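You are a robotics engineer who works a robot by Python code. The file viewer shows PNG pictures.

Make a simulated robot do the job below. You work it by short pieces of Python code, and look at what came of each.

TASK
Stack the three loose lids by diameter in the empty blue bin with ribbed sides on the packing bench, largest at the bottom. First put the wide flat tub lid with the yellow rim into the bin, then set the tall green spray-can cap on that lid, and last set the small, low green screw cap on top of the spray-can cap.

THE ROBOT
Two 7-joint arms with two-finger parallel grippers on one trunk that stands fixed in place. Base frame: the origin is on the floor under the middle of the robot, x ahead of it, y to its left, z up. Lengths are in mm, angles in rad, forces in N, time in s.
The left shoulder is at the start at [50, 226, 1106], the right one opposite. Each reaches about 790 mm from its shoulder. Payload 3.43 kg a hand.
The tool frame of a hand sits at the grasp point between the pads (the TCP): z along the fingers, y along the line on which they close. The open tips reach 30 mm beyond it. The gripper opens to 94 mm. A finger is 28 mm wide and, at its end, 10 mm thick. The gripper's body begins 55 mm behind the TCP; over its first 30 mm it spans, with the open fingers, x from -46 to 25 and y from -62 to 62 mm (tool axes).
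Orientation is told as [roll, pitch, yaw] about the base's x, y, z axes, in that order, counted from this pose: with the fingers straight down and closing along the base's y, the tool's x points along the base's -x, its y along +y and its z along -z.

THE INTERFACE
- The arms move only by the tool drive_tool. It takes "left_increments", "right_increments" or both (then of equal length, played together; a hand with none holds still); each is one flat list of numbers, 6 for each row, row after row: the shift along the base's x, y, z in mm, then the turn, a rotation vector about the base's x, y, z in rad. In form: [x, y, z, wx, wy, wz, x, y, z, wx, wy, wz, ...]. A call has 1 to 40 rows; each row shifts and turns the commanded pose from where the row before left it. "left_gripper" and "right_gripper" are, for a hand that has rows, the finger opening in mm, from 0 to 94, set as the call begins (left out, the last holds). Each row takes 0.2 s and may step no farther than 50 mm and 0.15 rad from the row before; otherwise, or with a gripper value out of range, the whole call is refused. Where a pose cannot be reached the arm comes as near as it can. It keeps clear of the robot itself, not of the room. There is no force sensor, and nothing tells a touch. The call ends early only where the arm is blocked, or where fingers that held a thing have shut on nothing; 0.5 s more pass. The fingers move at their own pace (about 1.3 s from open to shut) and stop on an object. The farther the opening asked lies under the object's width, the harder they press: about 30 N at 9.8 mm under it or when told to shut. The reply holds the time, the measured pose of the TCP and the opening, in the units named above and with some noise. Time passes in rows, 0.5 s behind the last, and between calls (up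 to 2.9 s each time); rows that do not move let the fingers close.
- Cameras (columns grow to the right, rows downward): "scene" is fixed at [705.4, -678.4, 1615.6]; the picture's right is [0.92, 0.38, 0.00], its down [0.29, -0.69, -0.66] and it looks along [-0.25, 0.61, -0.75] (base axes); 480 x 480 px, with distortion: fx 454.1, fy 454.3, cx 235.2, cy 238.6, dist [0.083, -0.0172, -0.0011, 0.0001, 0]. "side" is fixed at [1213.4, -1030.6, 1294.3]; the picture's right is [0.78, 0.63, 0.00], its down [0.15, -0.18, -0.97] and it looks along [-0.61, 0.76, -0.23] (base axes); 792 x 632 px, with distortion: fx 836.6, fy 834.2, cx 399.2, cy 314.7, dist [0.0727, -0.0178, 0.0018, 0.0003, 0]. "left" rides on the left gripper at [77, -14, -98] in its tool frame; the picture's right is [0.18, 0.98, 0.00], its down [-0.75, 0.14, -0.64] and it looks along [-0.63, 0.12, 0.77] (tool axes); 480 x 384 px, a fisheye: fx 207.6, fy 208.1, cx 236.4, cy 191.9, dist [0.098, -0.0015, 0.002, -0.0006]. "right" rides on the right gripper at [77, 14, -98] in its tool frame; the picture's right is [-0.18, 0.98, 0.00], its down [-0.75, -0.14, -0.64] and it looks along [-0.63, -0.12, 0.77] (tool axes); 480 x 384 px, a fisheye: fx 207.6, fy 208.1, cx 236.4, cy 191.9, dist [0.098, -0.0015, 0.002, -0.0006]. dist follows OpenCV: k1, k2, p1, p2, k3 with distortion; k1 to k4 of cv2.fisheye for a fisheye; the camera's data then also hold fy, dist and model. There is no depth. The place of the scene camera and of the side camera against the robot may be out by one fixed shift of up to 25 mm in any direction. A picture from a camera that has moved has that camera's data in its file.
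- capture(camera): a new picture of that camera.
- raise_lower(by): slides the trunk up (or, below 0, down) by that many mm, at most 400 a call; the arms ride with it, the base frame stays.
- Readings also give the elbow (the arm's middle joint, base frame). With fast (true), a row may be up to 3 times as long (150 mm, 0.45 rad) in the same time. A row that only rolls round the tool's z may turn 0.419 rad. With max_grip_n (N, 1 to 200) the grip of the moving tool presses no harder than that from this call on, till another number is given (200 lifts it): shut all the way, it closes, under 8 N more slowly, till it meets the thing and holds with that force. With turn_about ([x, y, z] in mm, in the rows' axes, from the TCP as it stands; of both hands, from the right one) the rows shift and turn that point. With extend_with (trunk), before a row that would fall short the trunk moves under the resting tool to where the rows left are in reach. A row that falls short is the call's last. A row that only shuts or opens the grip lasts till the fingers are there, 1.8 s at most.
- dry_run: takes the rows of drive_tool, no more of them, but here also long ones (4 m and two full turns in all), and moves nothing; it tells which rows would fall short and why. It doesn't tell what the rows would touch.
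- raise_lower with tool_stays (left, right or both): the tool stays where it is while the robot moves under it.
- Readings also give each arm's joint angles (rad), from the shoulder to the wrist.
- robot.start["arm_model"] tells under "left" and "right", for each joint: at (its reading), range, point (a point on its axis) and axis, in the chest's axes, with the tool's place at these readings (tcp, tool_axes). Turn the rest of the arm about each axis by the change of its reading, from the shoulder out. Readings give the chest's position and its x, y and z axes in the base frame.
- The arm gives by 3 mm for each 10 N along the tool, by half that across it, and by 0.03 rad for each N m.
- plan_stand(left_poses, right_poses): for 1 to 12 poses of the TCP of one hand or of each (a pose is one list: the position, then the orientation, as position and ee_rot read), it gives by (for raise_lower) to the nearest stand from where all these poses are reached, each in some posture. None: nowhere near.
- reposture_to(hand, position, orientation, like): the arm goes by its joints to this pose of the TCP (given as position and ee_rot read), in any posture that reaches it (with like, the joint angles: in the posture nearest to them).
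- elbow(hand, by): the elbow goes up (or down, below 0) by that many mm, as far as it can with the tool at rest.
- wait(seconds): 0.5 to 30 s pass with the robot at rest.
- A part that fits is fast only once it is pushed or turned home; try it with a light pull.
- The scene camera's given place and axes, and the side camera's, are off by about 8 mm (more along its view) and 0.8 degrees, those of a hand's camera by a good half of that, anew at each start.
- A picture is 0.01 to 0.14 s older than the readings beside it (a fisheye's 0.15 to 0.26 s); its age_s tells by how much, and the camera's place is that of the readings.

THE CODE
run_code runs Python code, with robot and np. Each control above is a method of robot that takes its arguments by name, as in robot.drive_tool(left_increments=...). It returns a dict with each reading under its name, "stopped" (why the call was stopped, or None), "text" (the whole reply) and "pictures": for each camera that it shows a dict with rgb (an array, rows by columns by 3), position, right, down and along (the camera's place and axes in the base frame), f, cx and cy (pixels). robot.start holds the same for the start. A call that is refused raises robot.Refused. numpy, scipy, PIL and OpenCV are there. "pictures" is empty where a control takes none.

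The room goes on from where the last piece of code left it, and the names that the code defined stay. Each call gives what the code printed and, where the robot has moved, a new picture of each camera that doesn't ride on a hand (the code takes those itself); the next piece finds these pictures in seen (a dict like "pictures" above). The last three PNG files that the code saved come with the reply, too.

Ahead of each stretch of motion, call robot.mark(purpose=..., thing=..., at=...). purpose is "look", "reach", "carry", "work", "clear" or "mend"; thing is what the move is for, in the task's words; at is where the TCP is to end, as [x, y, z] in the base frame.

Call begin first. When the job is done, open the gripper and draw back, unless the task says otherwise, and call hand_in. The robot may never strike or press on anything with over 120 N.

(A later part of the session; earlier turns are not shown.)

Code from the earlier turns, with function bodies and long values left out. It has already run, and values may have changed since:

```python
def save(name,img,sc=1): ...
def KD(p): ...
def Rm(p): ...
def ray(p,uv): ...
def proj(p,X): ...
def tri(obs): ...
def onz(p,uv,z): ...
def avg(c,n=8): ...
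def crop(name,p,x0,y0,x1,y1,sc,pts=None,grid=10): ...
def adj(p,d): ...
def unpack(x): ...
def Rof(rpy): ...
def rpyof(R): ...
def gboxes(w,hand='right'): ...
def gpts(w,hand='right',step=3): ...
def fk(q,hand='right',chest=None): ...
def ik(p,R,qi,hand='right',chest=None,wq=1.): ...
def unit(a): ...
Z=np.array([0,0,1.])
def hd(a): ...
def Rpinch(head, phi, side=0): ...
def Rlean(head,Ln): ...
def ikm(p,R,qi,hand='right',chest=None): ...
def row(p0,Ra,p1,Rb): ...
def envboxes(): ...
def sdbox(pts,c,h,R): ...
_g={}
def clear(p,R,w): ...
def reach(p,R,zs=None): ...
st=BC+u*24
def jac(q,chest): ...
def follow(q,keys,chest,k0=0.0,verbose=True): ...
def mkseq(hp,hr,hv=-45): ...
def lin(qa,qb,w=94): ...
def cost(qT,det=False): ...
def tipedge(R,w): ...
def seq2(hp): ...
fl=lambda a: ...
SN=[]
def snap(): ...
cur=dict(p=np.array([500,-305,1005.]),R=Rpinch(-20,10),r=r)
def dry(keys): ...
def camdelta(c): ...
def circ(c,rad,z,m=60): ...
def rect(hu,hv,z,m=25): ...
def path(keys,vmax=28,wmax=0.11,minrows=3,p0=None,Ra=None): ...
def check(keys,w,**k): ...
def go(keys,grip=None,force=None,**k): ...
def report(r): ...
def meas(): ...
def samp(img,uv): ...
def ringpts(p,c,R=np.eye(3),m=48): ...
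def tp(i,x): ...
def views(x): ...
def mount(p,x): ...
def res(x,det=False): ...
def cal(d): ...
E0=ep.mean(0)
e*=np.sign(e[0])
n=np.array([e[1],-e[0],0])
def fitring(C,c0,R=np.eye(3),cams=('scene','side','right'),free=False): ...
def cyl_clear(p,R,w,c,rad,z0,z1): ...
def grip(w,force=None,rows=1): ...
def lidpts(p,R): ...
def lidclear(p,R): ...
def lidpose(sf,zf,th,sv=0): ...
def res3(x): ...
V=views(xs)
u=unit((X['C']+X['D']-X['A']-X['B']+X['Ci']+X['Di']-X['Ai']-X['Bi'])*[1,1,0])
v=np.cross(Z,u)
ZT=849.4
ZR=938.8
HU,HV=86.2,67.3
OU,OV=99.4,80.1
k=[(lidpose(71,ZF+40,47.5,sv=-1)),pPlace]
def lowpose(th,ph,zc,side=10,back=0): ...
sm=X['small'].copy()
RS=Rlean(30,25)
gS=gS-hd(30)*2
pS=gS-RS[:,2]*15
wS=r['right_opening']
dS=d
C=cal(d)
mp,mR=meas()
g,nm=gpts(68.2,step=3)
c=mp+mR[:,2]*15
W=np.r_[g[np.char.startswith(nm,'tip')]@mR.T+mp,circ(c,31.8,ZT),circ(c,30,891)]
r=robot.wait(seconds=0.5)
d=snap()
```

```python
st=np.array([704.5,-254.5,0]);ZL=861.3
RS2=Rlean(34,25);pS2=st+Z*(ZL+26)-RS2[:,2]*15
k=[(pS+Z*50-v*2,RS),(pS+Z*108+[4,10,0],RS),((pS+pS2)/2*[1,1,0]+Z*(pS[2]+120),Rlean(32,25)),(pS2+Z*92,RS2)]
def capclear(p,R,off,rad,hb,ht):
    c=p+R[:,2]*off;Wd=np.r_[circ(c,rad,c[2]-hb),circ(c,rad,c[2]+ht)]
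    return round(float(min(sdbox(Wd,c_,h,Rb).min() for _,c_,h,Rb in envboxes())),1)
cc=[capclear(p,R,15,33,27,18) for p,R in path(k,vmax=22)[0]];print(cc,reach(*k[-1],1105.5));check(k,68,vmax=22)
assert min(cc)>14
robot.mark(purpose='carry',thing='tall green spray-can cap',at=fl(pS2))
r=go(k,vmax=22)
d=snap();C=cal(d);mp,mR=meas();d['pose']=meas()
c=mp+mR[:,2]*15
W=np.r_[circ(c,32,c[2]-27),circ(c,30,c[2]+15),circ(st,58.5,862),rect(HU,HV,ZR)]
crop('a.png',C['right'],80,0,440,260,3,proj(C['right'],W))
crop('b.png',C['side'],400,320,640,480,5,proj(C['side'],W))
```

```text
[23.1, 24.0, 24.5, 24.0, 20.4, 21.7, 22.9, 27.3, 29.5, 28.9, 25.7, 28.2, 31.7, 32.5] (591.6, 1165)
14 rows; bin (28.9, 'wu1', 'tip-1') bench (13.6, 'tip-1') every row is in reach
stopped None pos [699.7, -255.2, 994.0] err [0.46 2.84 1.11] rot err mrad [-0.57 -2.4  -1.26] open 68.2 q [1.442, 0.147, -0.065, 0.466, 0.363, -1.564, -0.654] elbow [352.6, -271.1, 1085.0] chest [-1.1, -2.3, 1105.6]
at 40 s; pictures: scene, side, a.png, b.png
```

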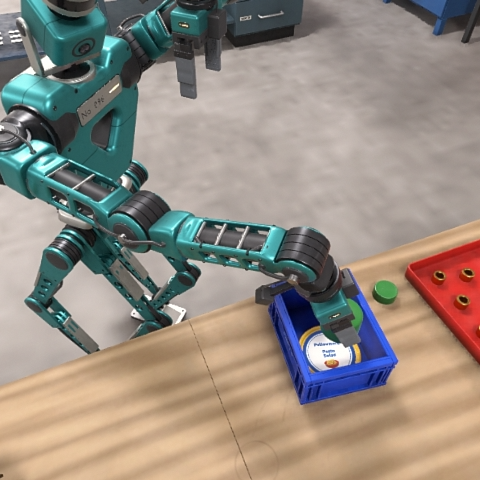

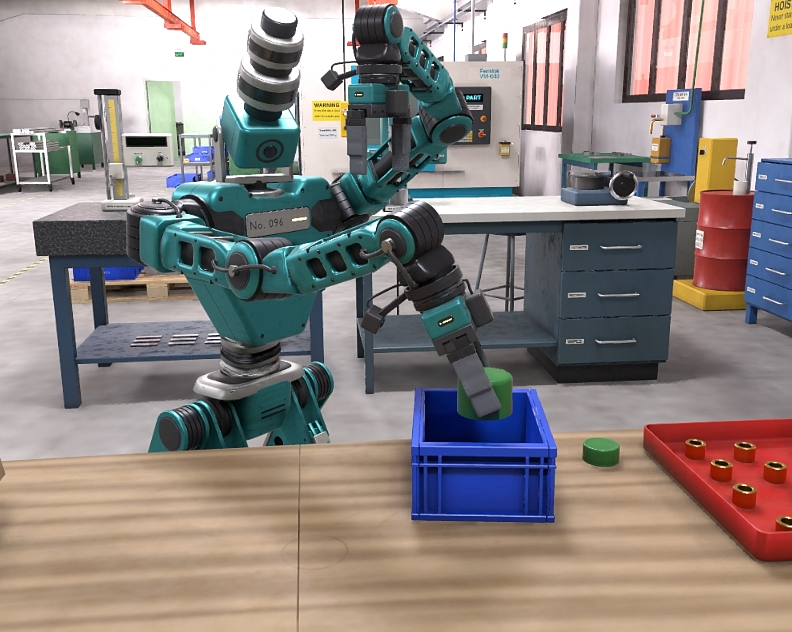

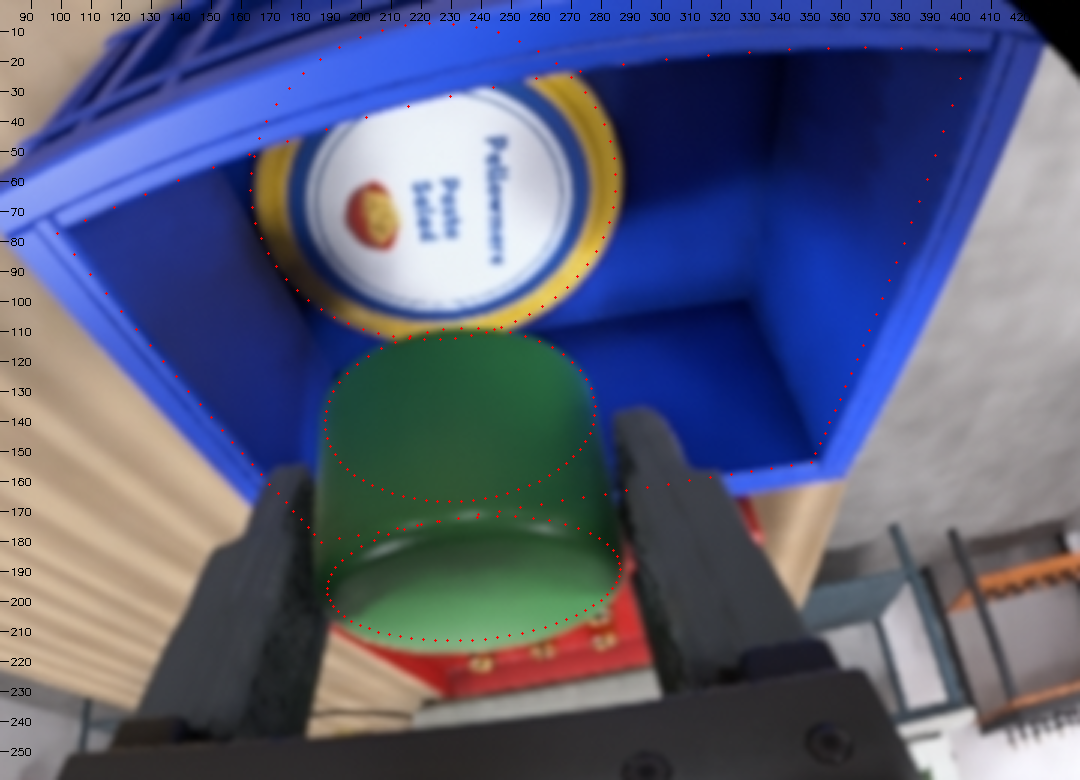

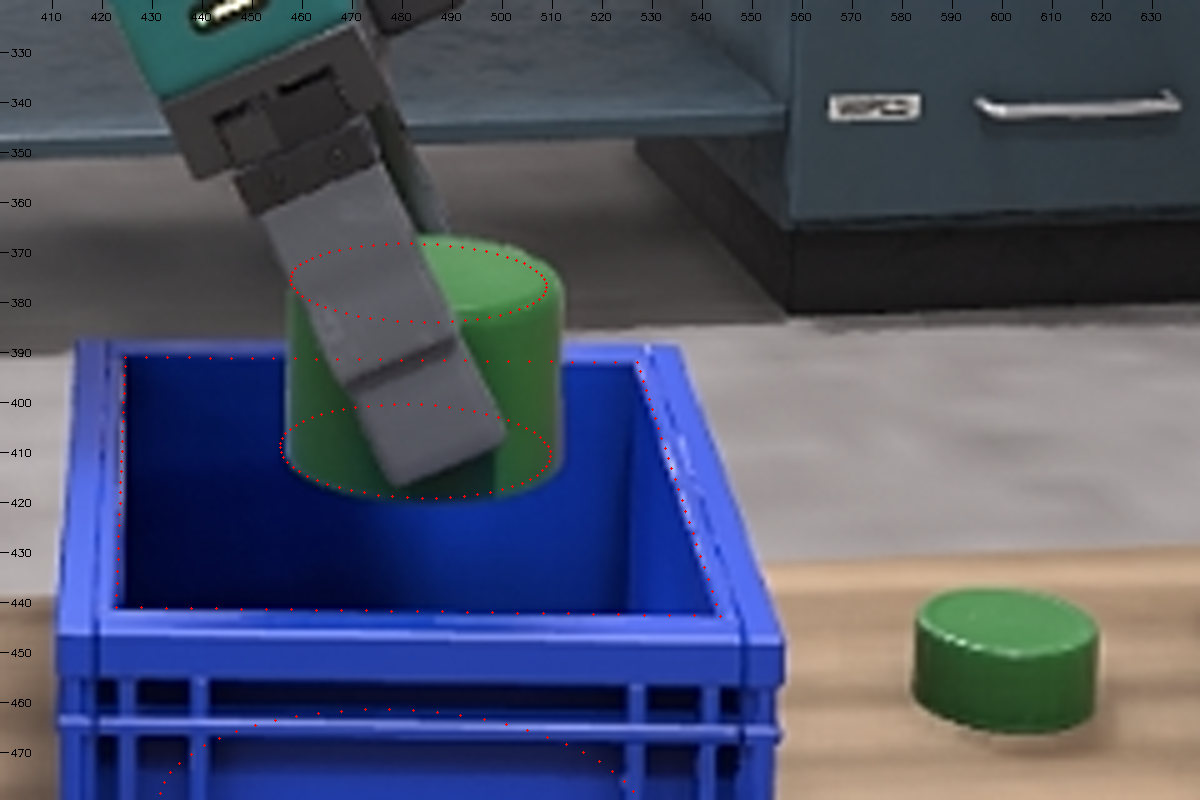

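```python
C2=dict(C);C2['scene']=cal(SN[9])['scene']
lc5,nn=fitring(C2,st+Z*ZL,cams=('scene','right'),free=True);print(lc5,nn)
pS2=st-u*1+Z*(862.3+27)-RS2[:,2]*15
print(clear(pS2,RS2,68),clear(pS2,RS2,80))
assert abs(lc5[2]-861)<3 and np.linalg.norm((lc5-st)[:2])<3
robot.mark(purpose='carry',thing='tall green spray-can cap',at=fl(pS2))
r=go([(pS2,RS2)],vmax=14)
d=snap();C=cal(d);mp,mR=meas();d['pose']=meas()
c=mp+mR[:,2]*15
W=np.r_[circ(c,32,c[2]-27),circ(c,30,c[2]+15),circ(st,58.5,862),rect(HU,HV,ZR)]
crop('a.png',C['right'],80,0,440,260,3,proj(C['right'],W))
crop('b.png',C['scene'],260,260,410,410,6)
```

```text
{'scene': 24, 'right': 30} rms 0.42
[ 704.79 -252.7   860.44] [-0.02  0.    1.  ]
((15.5, 'wu1', 'rail'), (22.2, 'tip-1')) ((9.9, 'wu1', 'carr-1'), (22.2, 'tip-1'))
stopped None pos [698.9, -257.1, 905.7] err [0.25 0.14 2.81] rot err mrad [ 1.3  -3.55 -0.84] open 68.2 q [1.26, 0.147, -0.051, 0.524, 0.375, -1.445, -0.684] elbow [345.1, -270.8, 1033.5] chest [-1.4, -2.3, 1105.7]
at 42 s; pictures: scene, side, a.png, b.png
```

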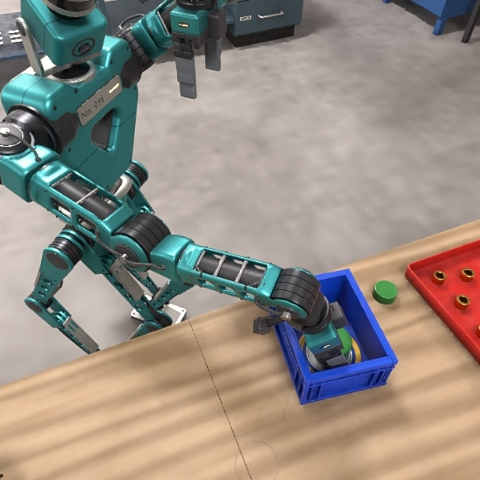

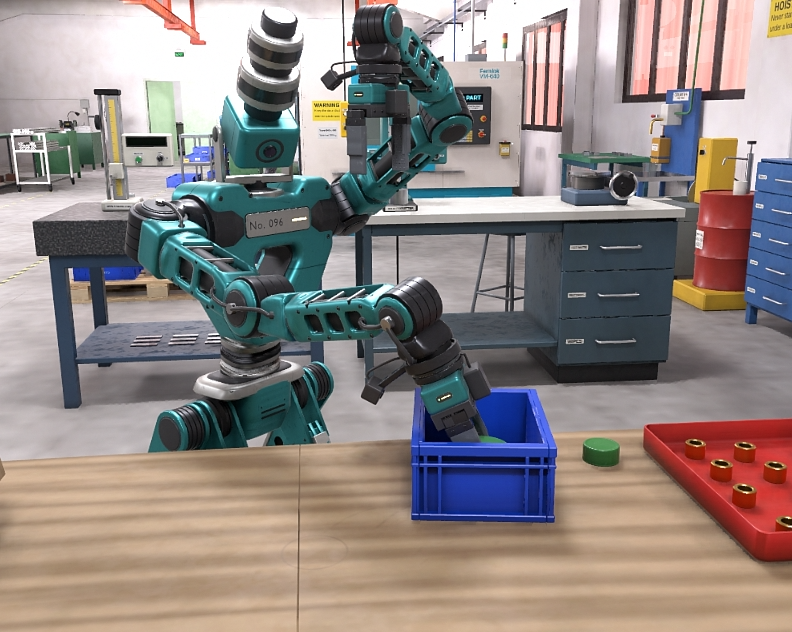

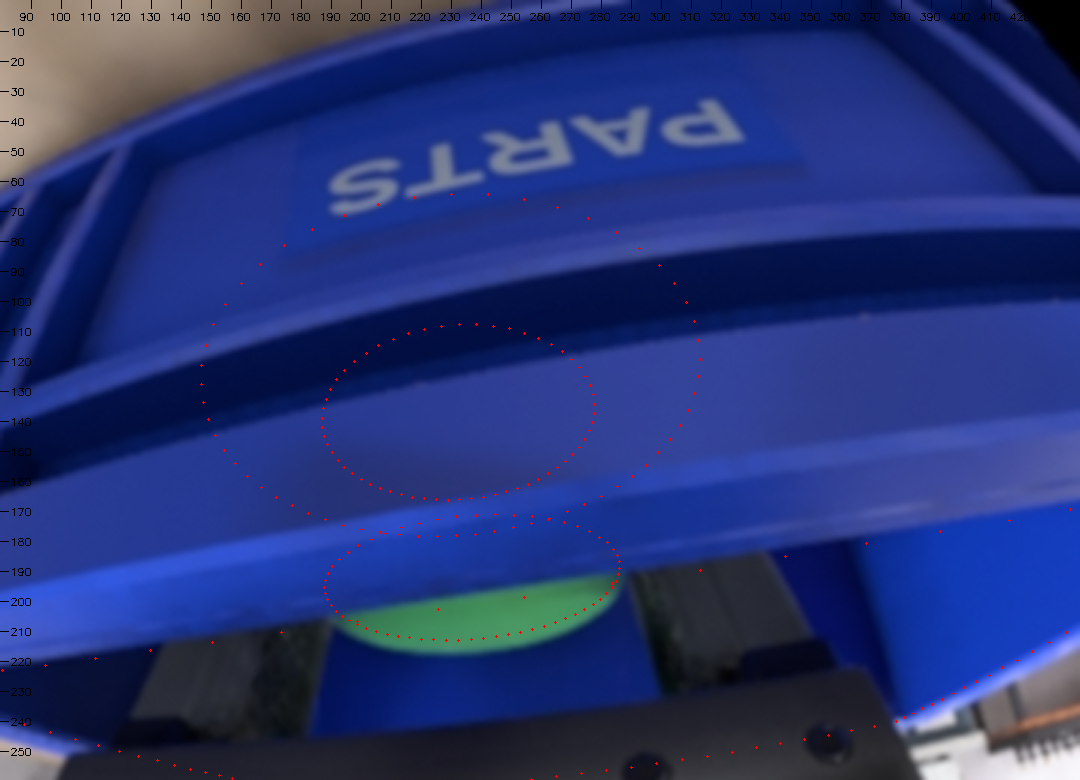

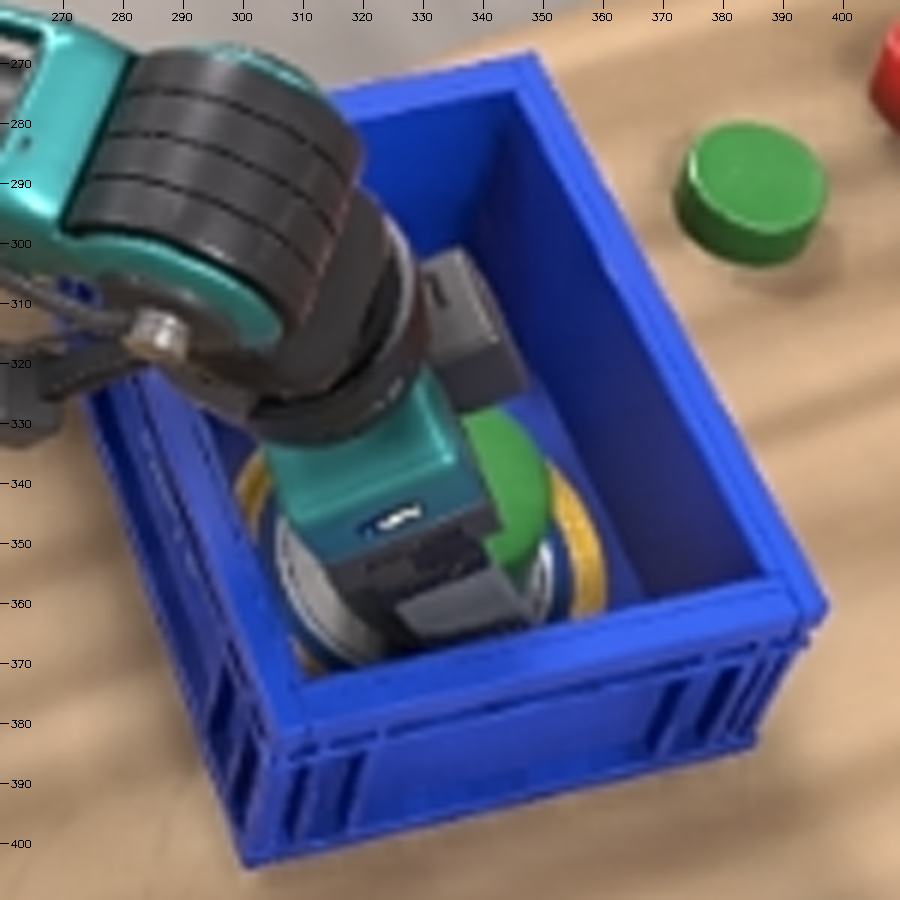

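```python
crop('a.png',C['scene'],350,230,480,370,7)
crop('b.png',C['side'],560,400,792,580,5)
def gboxes(w,hand='right'):
    B=[]
    def bx(x0,x1,y0,y1,z0,z1,n): B.append((n,np.array([x0+x1,y0+y1,z0+z1])/2,np.abs([x1-x0,y1-y0,z1-z0])/2,np.eye(3)))
    for sg in(-1,1):
        bx(-13.3,13.3,sg*w/2,sg*(w/2+10),1,30,'tip%d'%sg)
        bx(-14,14,sg*w/2,sg*(w/2+13),-44,1,'fing%d'%sg)
        bx(-14,14,sg*w/2,sg*(w/2+15),-62,-44,'carr%d'%sg)
    bx(-21,21,-51,51,-75,-55,'rail');bx(-25,25,-50,50,-107,-75,'body');bx(-46,-25,-16,16,-96,-60,'box');bx(-33,33,-33,33,-220,-107,'wrist')
    Rc=np.array([[-.18,.98,0],[-.75,-.14,-.64],[-.63,-.12,.77]]).T
    B.append(('cam',np.array([77,14,-98])-Rc[:,2]*13,np.array([13,13,13.]),Rc));bx(30,80,0,20,-128,-104,'bracket')
    return B
_g.clear()
for h_ in (-17,-20,-23):
    for Ln in (62,65,68):
        R=Rlean(h_,Ln);p=np.array([sm[0],sm[1],ZT+20])-R[:,2]*19
        print(h_,Ln,reach(p,R),clear(p,R,62))
for h_ in (-48,-54):
    for Ln in (62,65,68):
        R=Rlean(h_,Ln);p=st+Z*(909+20)-R[:,2]*19
        print(h_,Ln,reach(p,R),clear(p,R,64))
```

```text
-17 62 (588.6, 968) ((4.6, 'wv1', 'rail'), (3.9, 'tip-1'))
-17 65 (584.7, 958) ((4.6, 'wv1', 'rail'), (4.1, 'tip-1'))
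-17 68 (581.3, 948) ((4.6, 'wv1', 'rail'), (4.3, 'tip-1'))
-20 62 (594.7, 968) ((8.0, 'wu-1', 'rail'), (3.9, 'tip-1'))
-20 65 (591.1, 958) ((8.0, 'wu-1', 'rail'), (4.1, 'tip-1'))
-20 68 (587.8, 948) ((8.0, 'wu-1', 'rail'), (4.3, 'tip-1'))
-23 62 (601.3, 968) ((11.3, 'wv1', 'rail'), (3.9, 'tip-1'))
-23 65 (597.9, 958) ((11.3, 'wu-1', 'rail'), (4.1, 'tip-1'))
-23 68 (594.8, 948) ((11.3, 'wu-1', 'rail'), (4.3, 'tip-1'))
-48 62 (543.5, 1027) ((9.2, 'wu-1', 'bracket'), (47.7, 'cam'))
-48 65 (541.1, 1017) ((6.8, 'wu-1', 'bracket'), (39.2, 'cam'))
-48 68 (538.9, 1007) ((4.7, 'wu-1', 'bracket'), (30.8, 'cam'))
-54 62 (560.7, 1027) ((9.7, 'wu-1', 'bracket'), (47.7, 'cam'))
-54 65 (558.8, 1017) ((7.3, 'wu-1', 'bracket'), (39.2, 'cam'))
-54 68 (557.1, 1007) ((5.3, 'wu-1', 'bracket'), (30.8, 'cam'))
at 42 s; pictures: a.png, b.png
```

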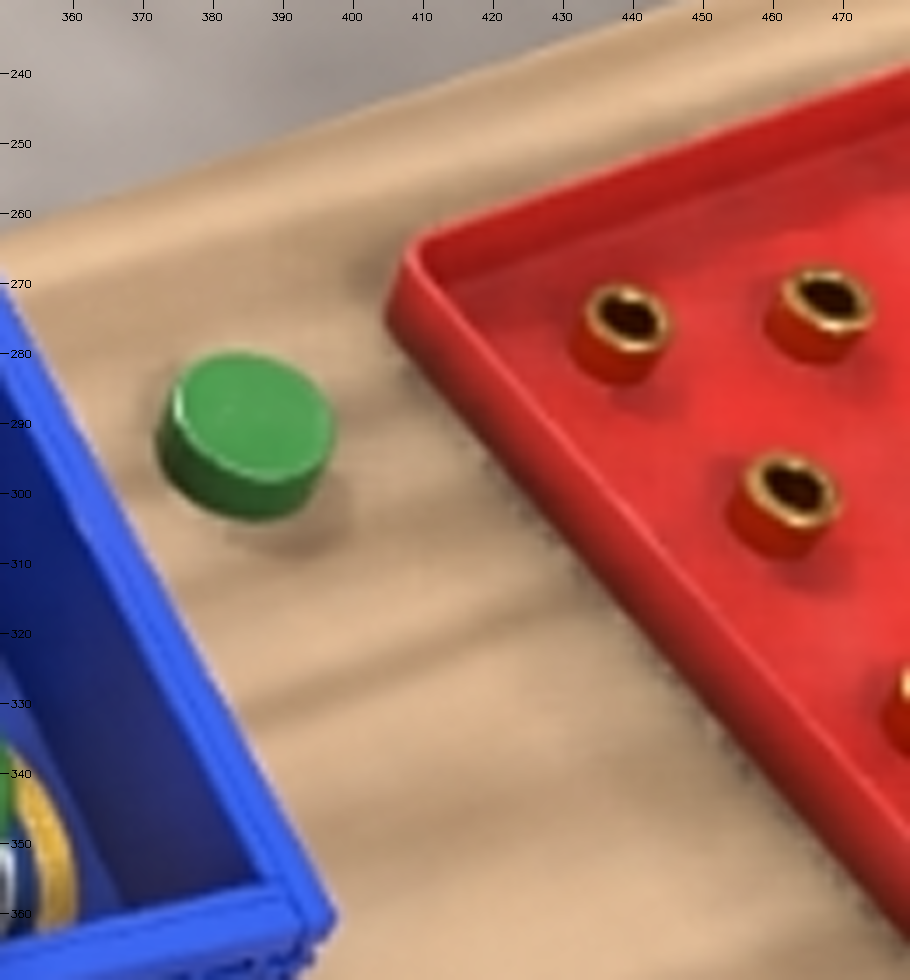

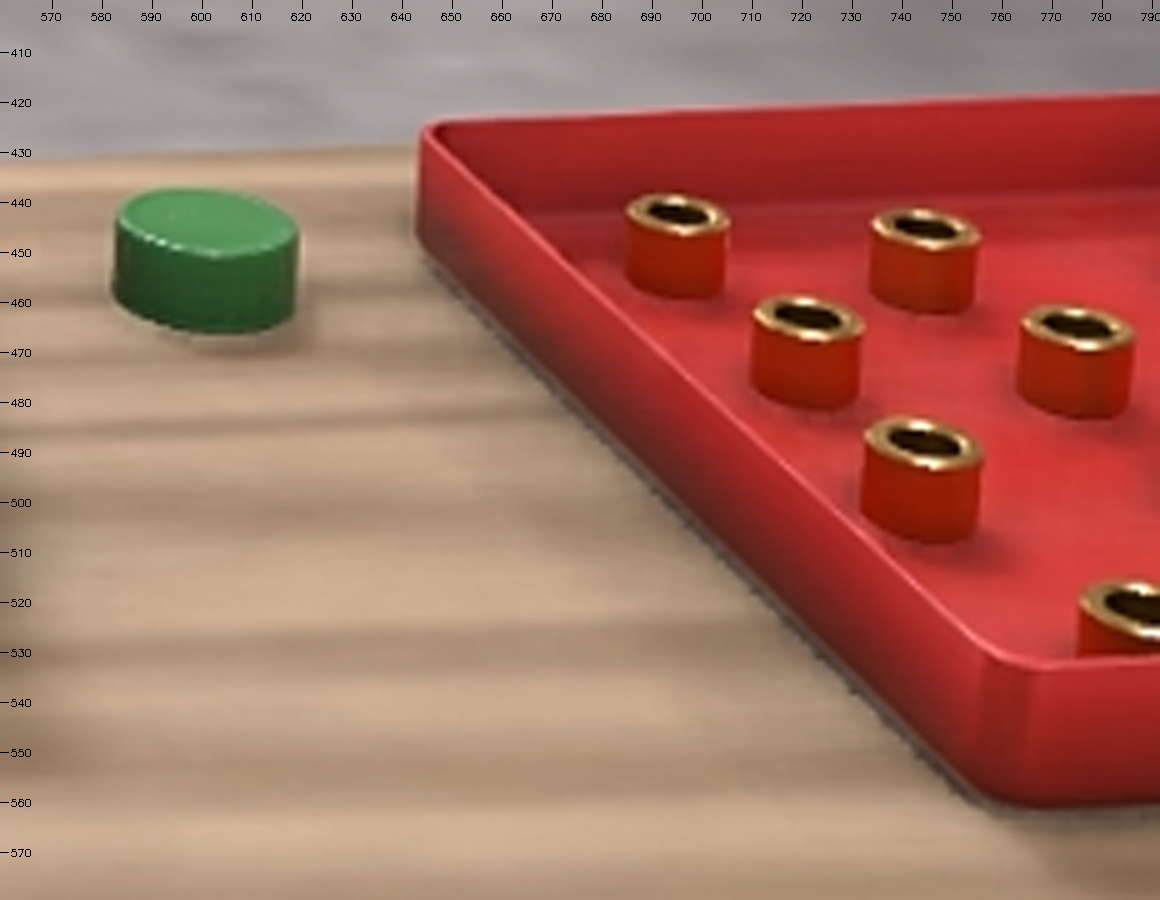

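```python
tr=np.r_[onz(V['scene'],[(404.5,275),(440,316),(478,362)],ZT),onz(V['side'],[(643,448),(755,560)],ZT)];print(tr,(tr-sm)@e,(tr-sm)@n)
RM=Rlean(-19.5,63);gM=np.array([sm[0],sm[1],ZT+19.5]);pM=gM-RM[:,2]*19+RM[:,1]*1.5
print(reach(pM,RM,1000),clear(pM,RM,64))
k1=[(cur['p']+Z*40-v*6,RS2),(cur['p']+Z*92-v*10,Rlean(28,30))]
check(k1,80,vmax=22)
robot.mark(purpose='clear',thing='tall green spray-can cap',at=fl(k1[-1][0]))
r=grip(80)
r=go(k1,vmax=22)
pHov=pM+Z*135-hd(-19.5)*12+RM[:,1]*6
k2=[(np.array([722,-165,1022.]),Rlean(3,47)),(pHov,RM)]
check(k2,80,vmax=24,wmax=.1);print([reach(p,R,1105.5)[0] for p,R in path(k2,vmax=24,wmax=.1)[0]])
assert min(clear(p,R,80)[0][0] for p,R in path(k2,vmax=10)[0])>12
robot.mark(purpose='reach',thing='small, low green screw cap',at=fl(pM))
r=go(k2,grip=64,vmax=24,wmax=.1)
d=snap();C=cal(d);mp,mR=meas();d['pose']=meas()
W=np.r_[circ(sm,23.8,ZT),circ(sm,23.3,870.5),rect(OU,OV,ZR),rect(OU,OV,ZT)]
crop('a.png',C['right'],40,0,400,260,3,proj(C['right'],W))
crop('b.png',C['scene'],260,200,430,410,5,proj(C['scene'],np.r_[circ(st,30,907),gpts(64,step=5)[0]@mR.T+mp]))
crop('c.png',C['side'],400,230,660,480,4,proj(C['side'],np.r_[circ(st,30,907),gpts(64,step=5)[0]@mR.T+mp]))
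```

```text
[[ 807.72   -5.8   849.4 ]
 [ 887.26  -83.21  849.4 ]
 [ 959.77 -158.61  849.4 ]
 [ 805.11   -3.88  849.4 ]
 [1009.39 -210.34  849.4 ]] [71.11 72.47 70.29 70.62 68.71] [-26.61  84.37 188.95 -29.82 260.62]
(594.5, 964) ((9.0, 'wv1', 'rail'), (3.5, 'tip-1'))
7 rows; bin (10.3, 'wu1', 'fing-1') bench (26.2, 'tip-1') every row is in reach
stopped None pos [699.6, -256.3, 901.6] err [ 0.95  0.94 -1.29] rot err mrad [ 1.3  -3.55 -0.84] open 80.2 q [1.255, 0.148, -0.051, 0.529, 0.375, -1.443, -0.684] elbow [341.8, -267.7, 1031.8] chest [-1.1, -2.4, 1105.6]
stopped None pos [691.1, -263.5, 995.4] err [ 0.51 -0.35  0.51] rot err mrad [-5.05  0.25  1.81] open 80.2 q [1.271, 0.168, -0.024, 0.799, 0.367, -1.625, -0.525] elbow [339.2, -275.4, 1035.5] chest [-1.1, -2.4, 1105.6]
13 rows; bin (30.2, 'wu1', 'tip-1') bench (115.6, 'tip1') every row is in reach
[564.0, 558.8, 551.6, 545.8, 541.6, 539.4, 539.5, 542.8, 549.6, 560.1, 574.4, 584.7, 588.4]
stopped None pos [750.9, -60.0, 1013.4] err [-0.68 -1.79  0.87] rot err mrad [-1.24 -2.15 -1.55] open 64.3 q [1.276, -0.311, -0.344, 0.56, -0.571, -1.07, 0.913] elbow [331.5, -125.7, 1040.2] chest [-1.1, -2.4, 1105.6]
at 48 s; pictures: scene, side, a.png, b.png, c.png
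```

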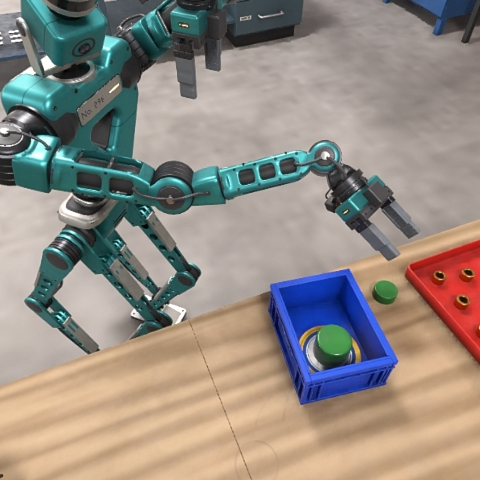

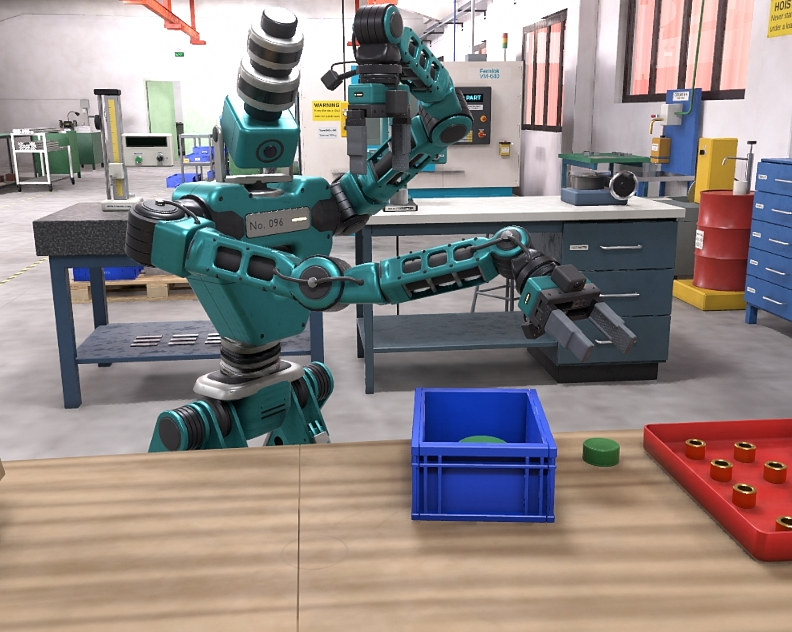

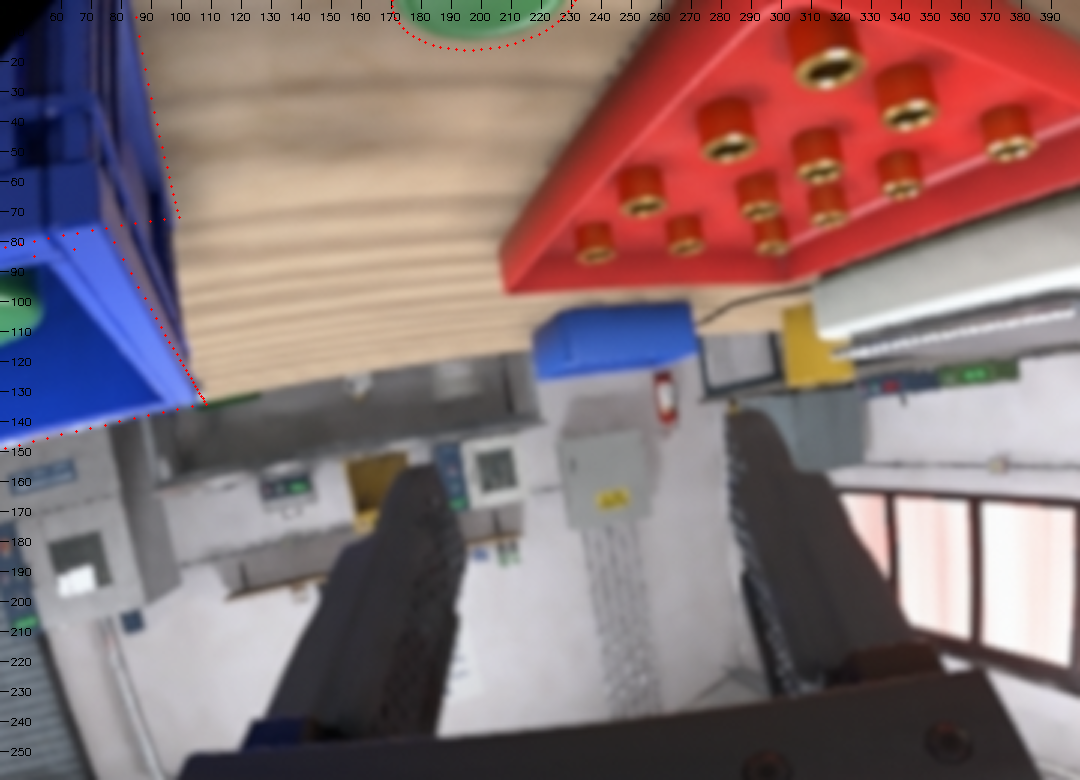

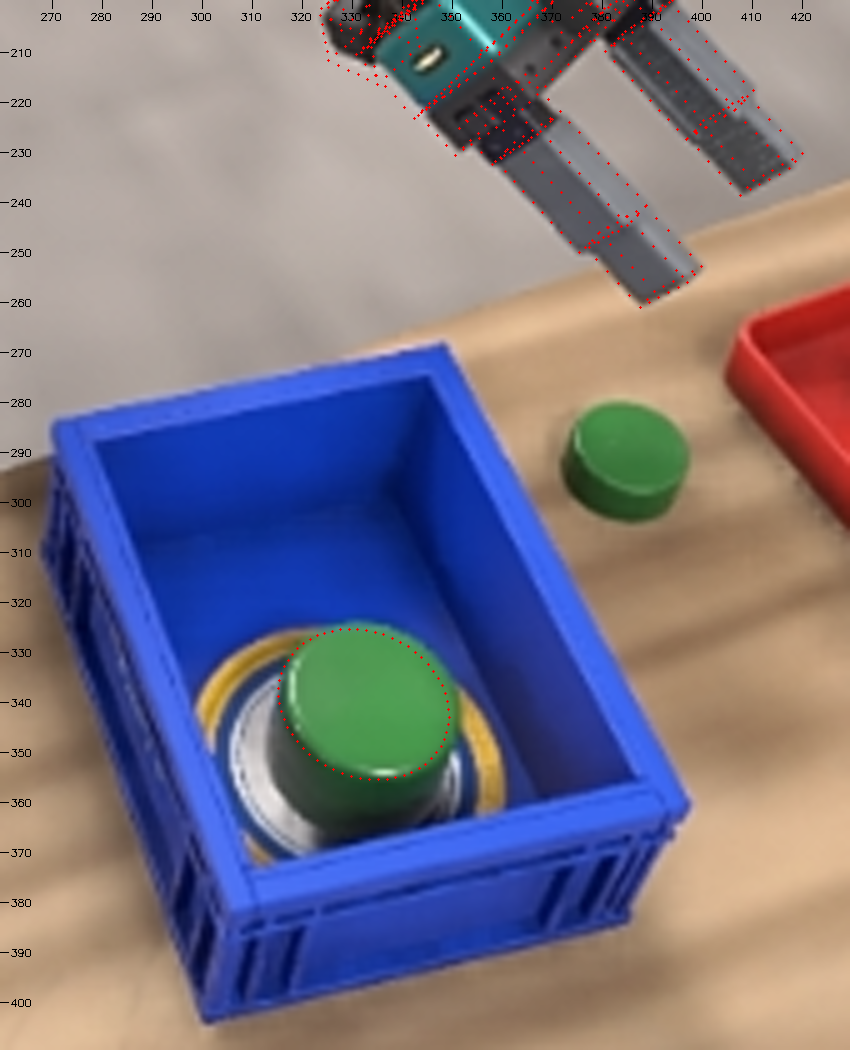

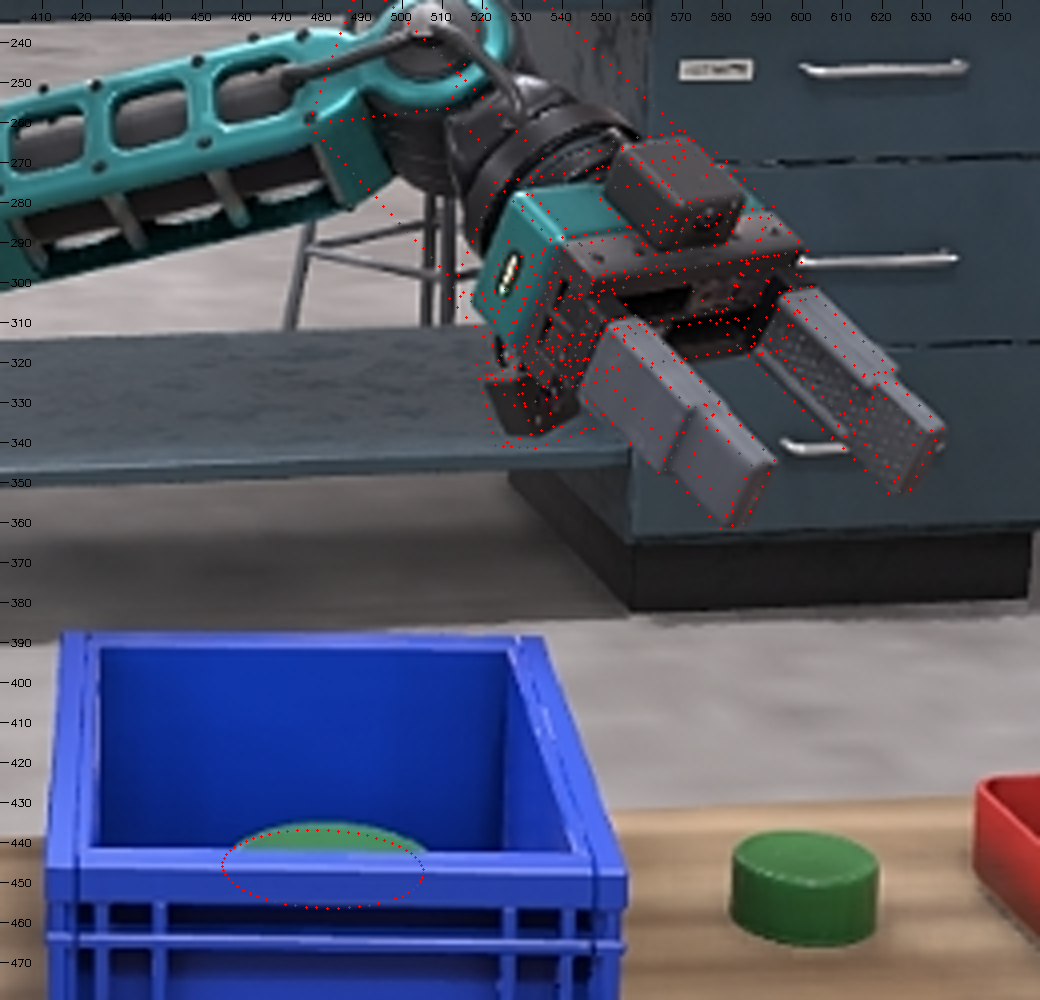

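```python
cs=[clear(mp-Z*dz,mR,64) for dz in range(0,111,10)];print(min(c[0] for c in cs),min(c[1] for c in cs))
assert min(c[0][0] for c in cs)>9
robot.mark(purpose='reach',thing='small, low green screw cap',at=fl(pM))
r=robot.raise_lower(by=-105);cur['p']=cur['p']-Z*105;cur['r']=r;report(r)
d=snap();C=cal(d);mp,mR=meas();d['pose']=meas()
W=np.r_[circ(sm,23.8,ZT),circ(sm,23.3,870.5),rect(OU,OV,ZR),rect(OU,OV,ZT),E0+np.outer(np.arange(-300,400,5),e)]
crop('a.png',C['right'],20,0,400,290,3,proj(C['right'],W))
crop('b.png',C['scene'],300,200,430,320,8,proj(C['scene'],np.r_[gpts(64,step=5)[0]@mR.T+mp,W[:120]]))
crop('c.png',C['side'],490,330,660,480,6,proj(C['side'],np.r_[gpts(64,step=5)[0]@mR.T+mp,W[:120]]))
```

```text
(14.9, 'wu-1', 'rail') (29.4, 'tip1')
stopped None pos [751.8, -58.3, 907.5] err [ 0.22 -0.09 -0.03] rot err mrad [-1.76 -0.91 -0.33] open 64.3 q [1.285, -0.312, -0.342, 0.548, -0.567, -1.065, 0.913] elbow [333.2, -125.6, 938.5] chest [-0.3, 1.0, 1000.7]
at 50 s; pictures: scene, side, a.png, b.png, c.png
```

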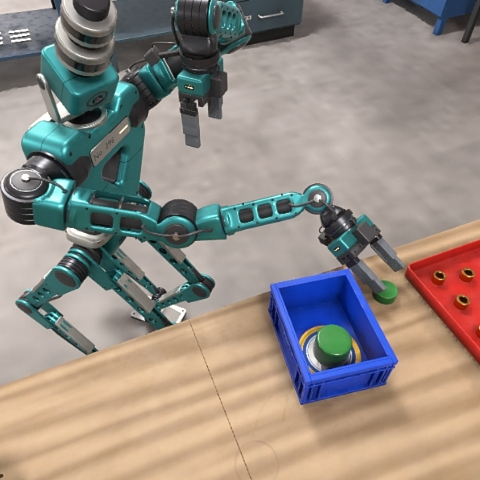

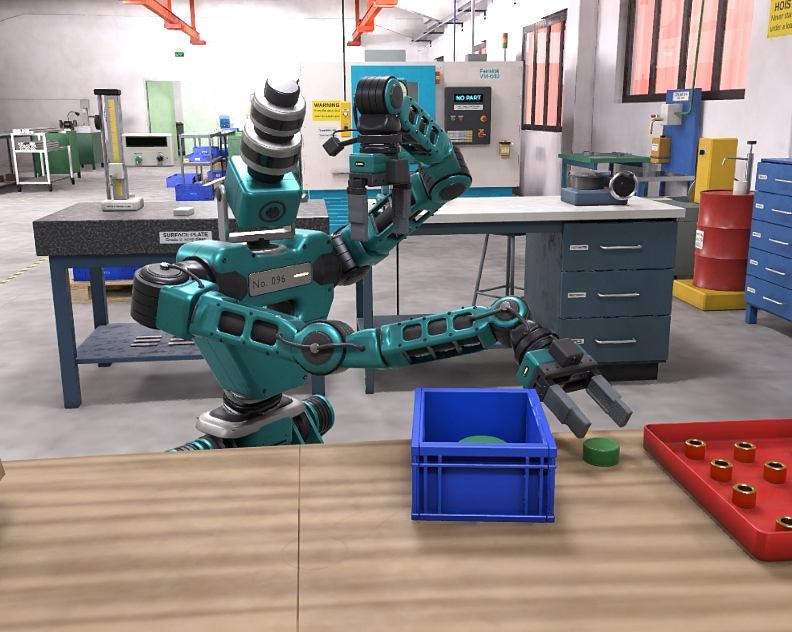

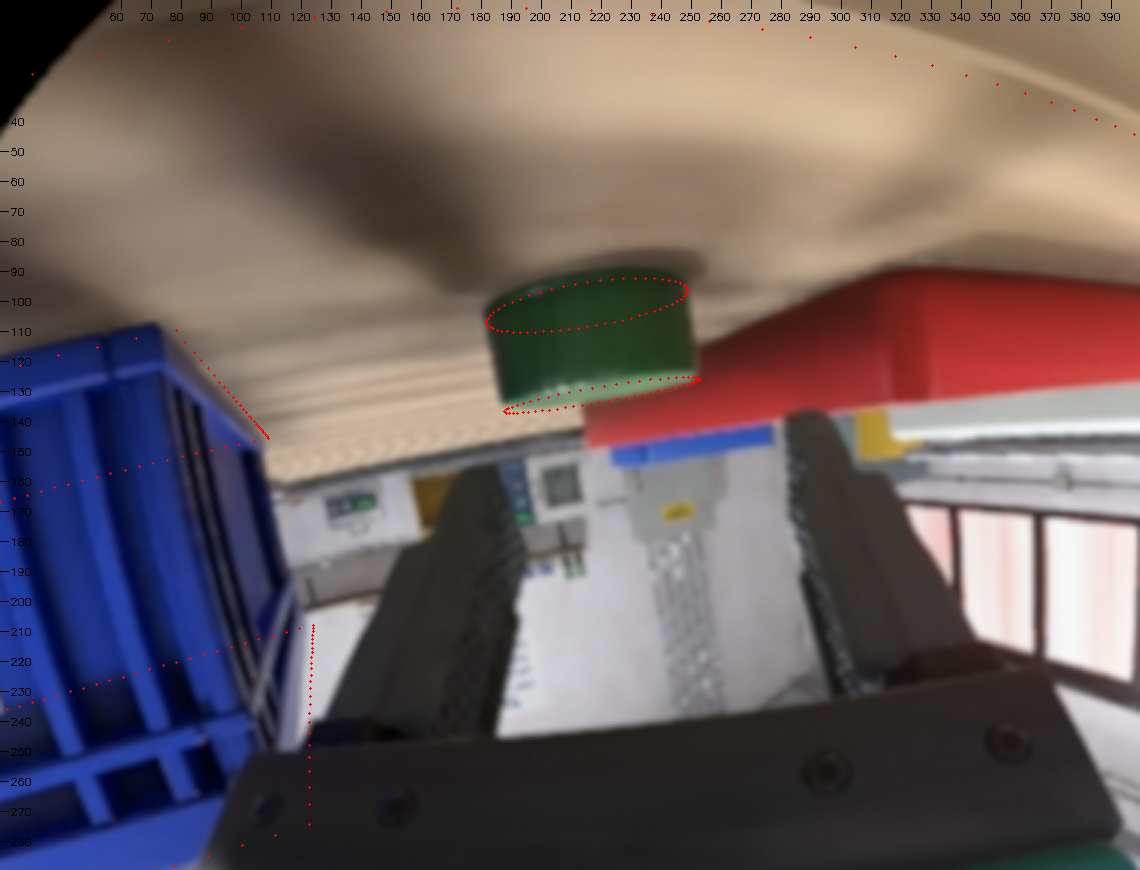

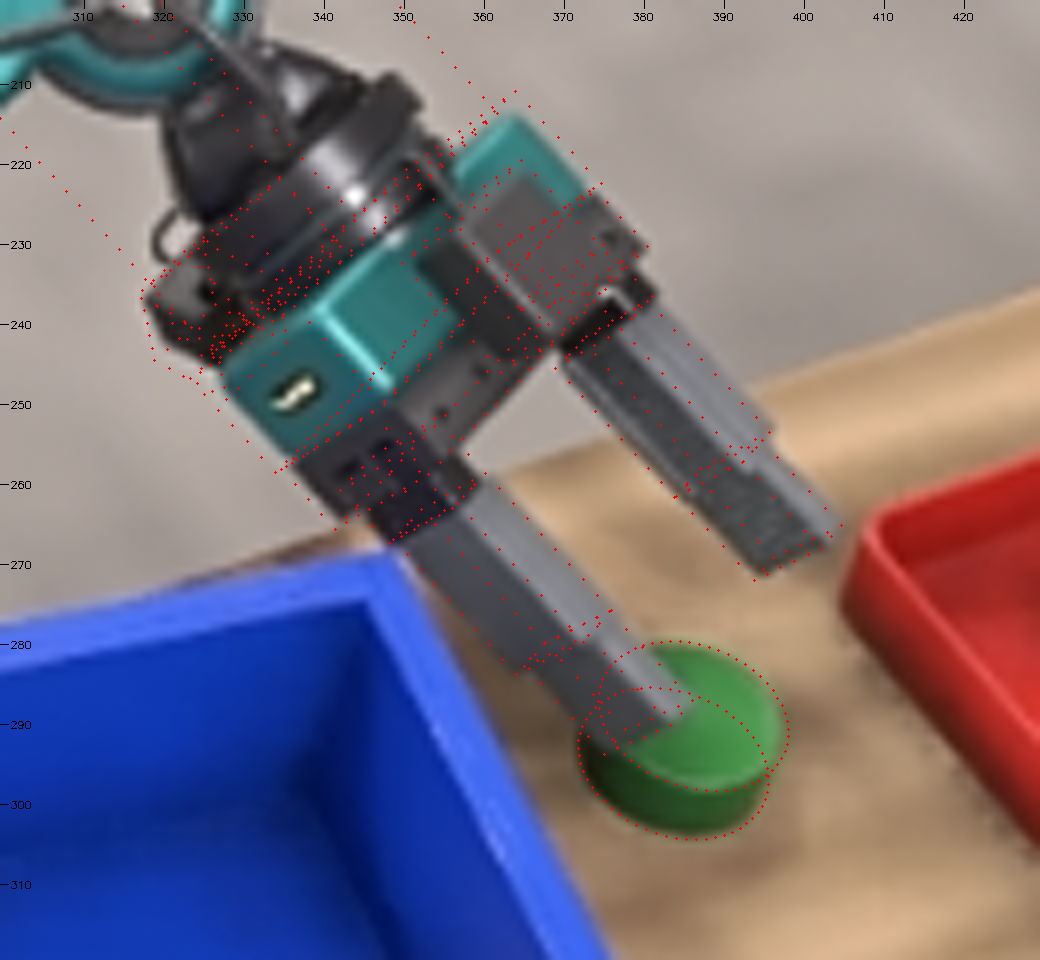

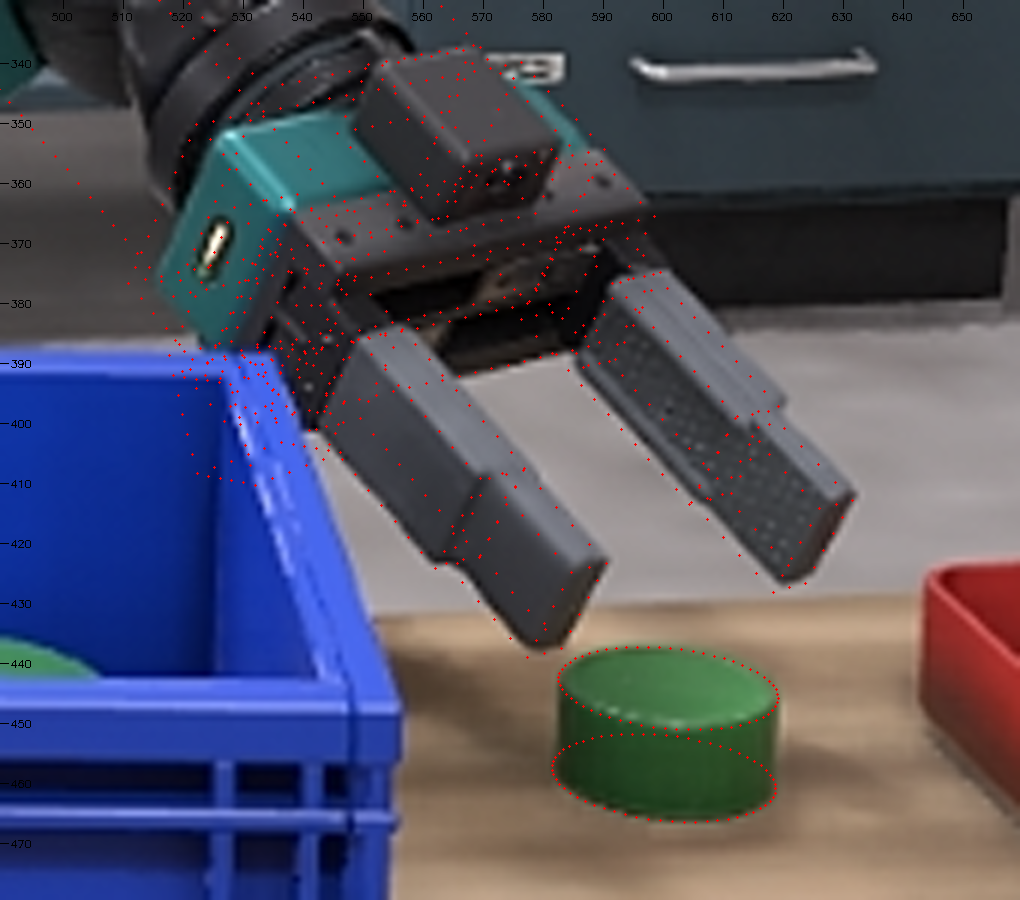

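```python
pM=pM-Z*0.5
k=[(cur['p']+(pM-cur['p'])*[.55,.7,.4],RM),(pM,RM)];check(k,64,vmax=9)
g,nm=gpts(64);Wd=g[(nm=='cam')|(nm=='bracket')]@RM.T+pM;print('camera to edge',-((Wd-E0)@n).max())
robot.mark(purpose='reach',thing='small, low green screw cap',at=fl(pM))
r=go(k,vmax=9)
assert np.linalg.norm(meas()[0]-pM)<5
r=grip(0,12)
d=snap();C=cal(d);mp,mR=meas();d['pose']=meas();dM=d
W=np.r_[circ(sm,23.8,ZT),circ(sm,23.3,870.5)]
crop('a.png',C['right'],100,40,380,270,4,proj(C['right'],W))
crop('c.png',C['side'],490,360,660,490,6,proj(C['side'],W))
```

```text
6 rows; bin (8.9, 'wv1', 'rail') bench (3.0, 'tip-1') every row is in reach
camera to edge 10.38571539476906
stopped None pos [760.1, -68.1, 877.6] err [-0.79 -0.23  0.57] rot err mrad [-1.76 -0.91 -0.33] open 64.3 q [1.286, -0.302, -0.353, 0.436, -0.59, -0.967, 0.983] elbow [332.8, -132.6, 935.5] chest [-0.3, 1.0, 1000.7]
stopped None pos [760.2, -67.9, 877.4] err [-0.69 -0.03  0.37] rot err mrad [-1.76 -0.91 -0.33] open 47.2 q [1.286, -0.302, -0.353, 0.436, -0.592, -0.967, 0.984] elbow [332.8, -132.6, 935.5] chest [-0.3, 1.0, 1000.7]
at 53 s; pictures: scene, side, a.png, c.png
```

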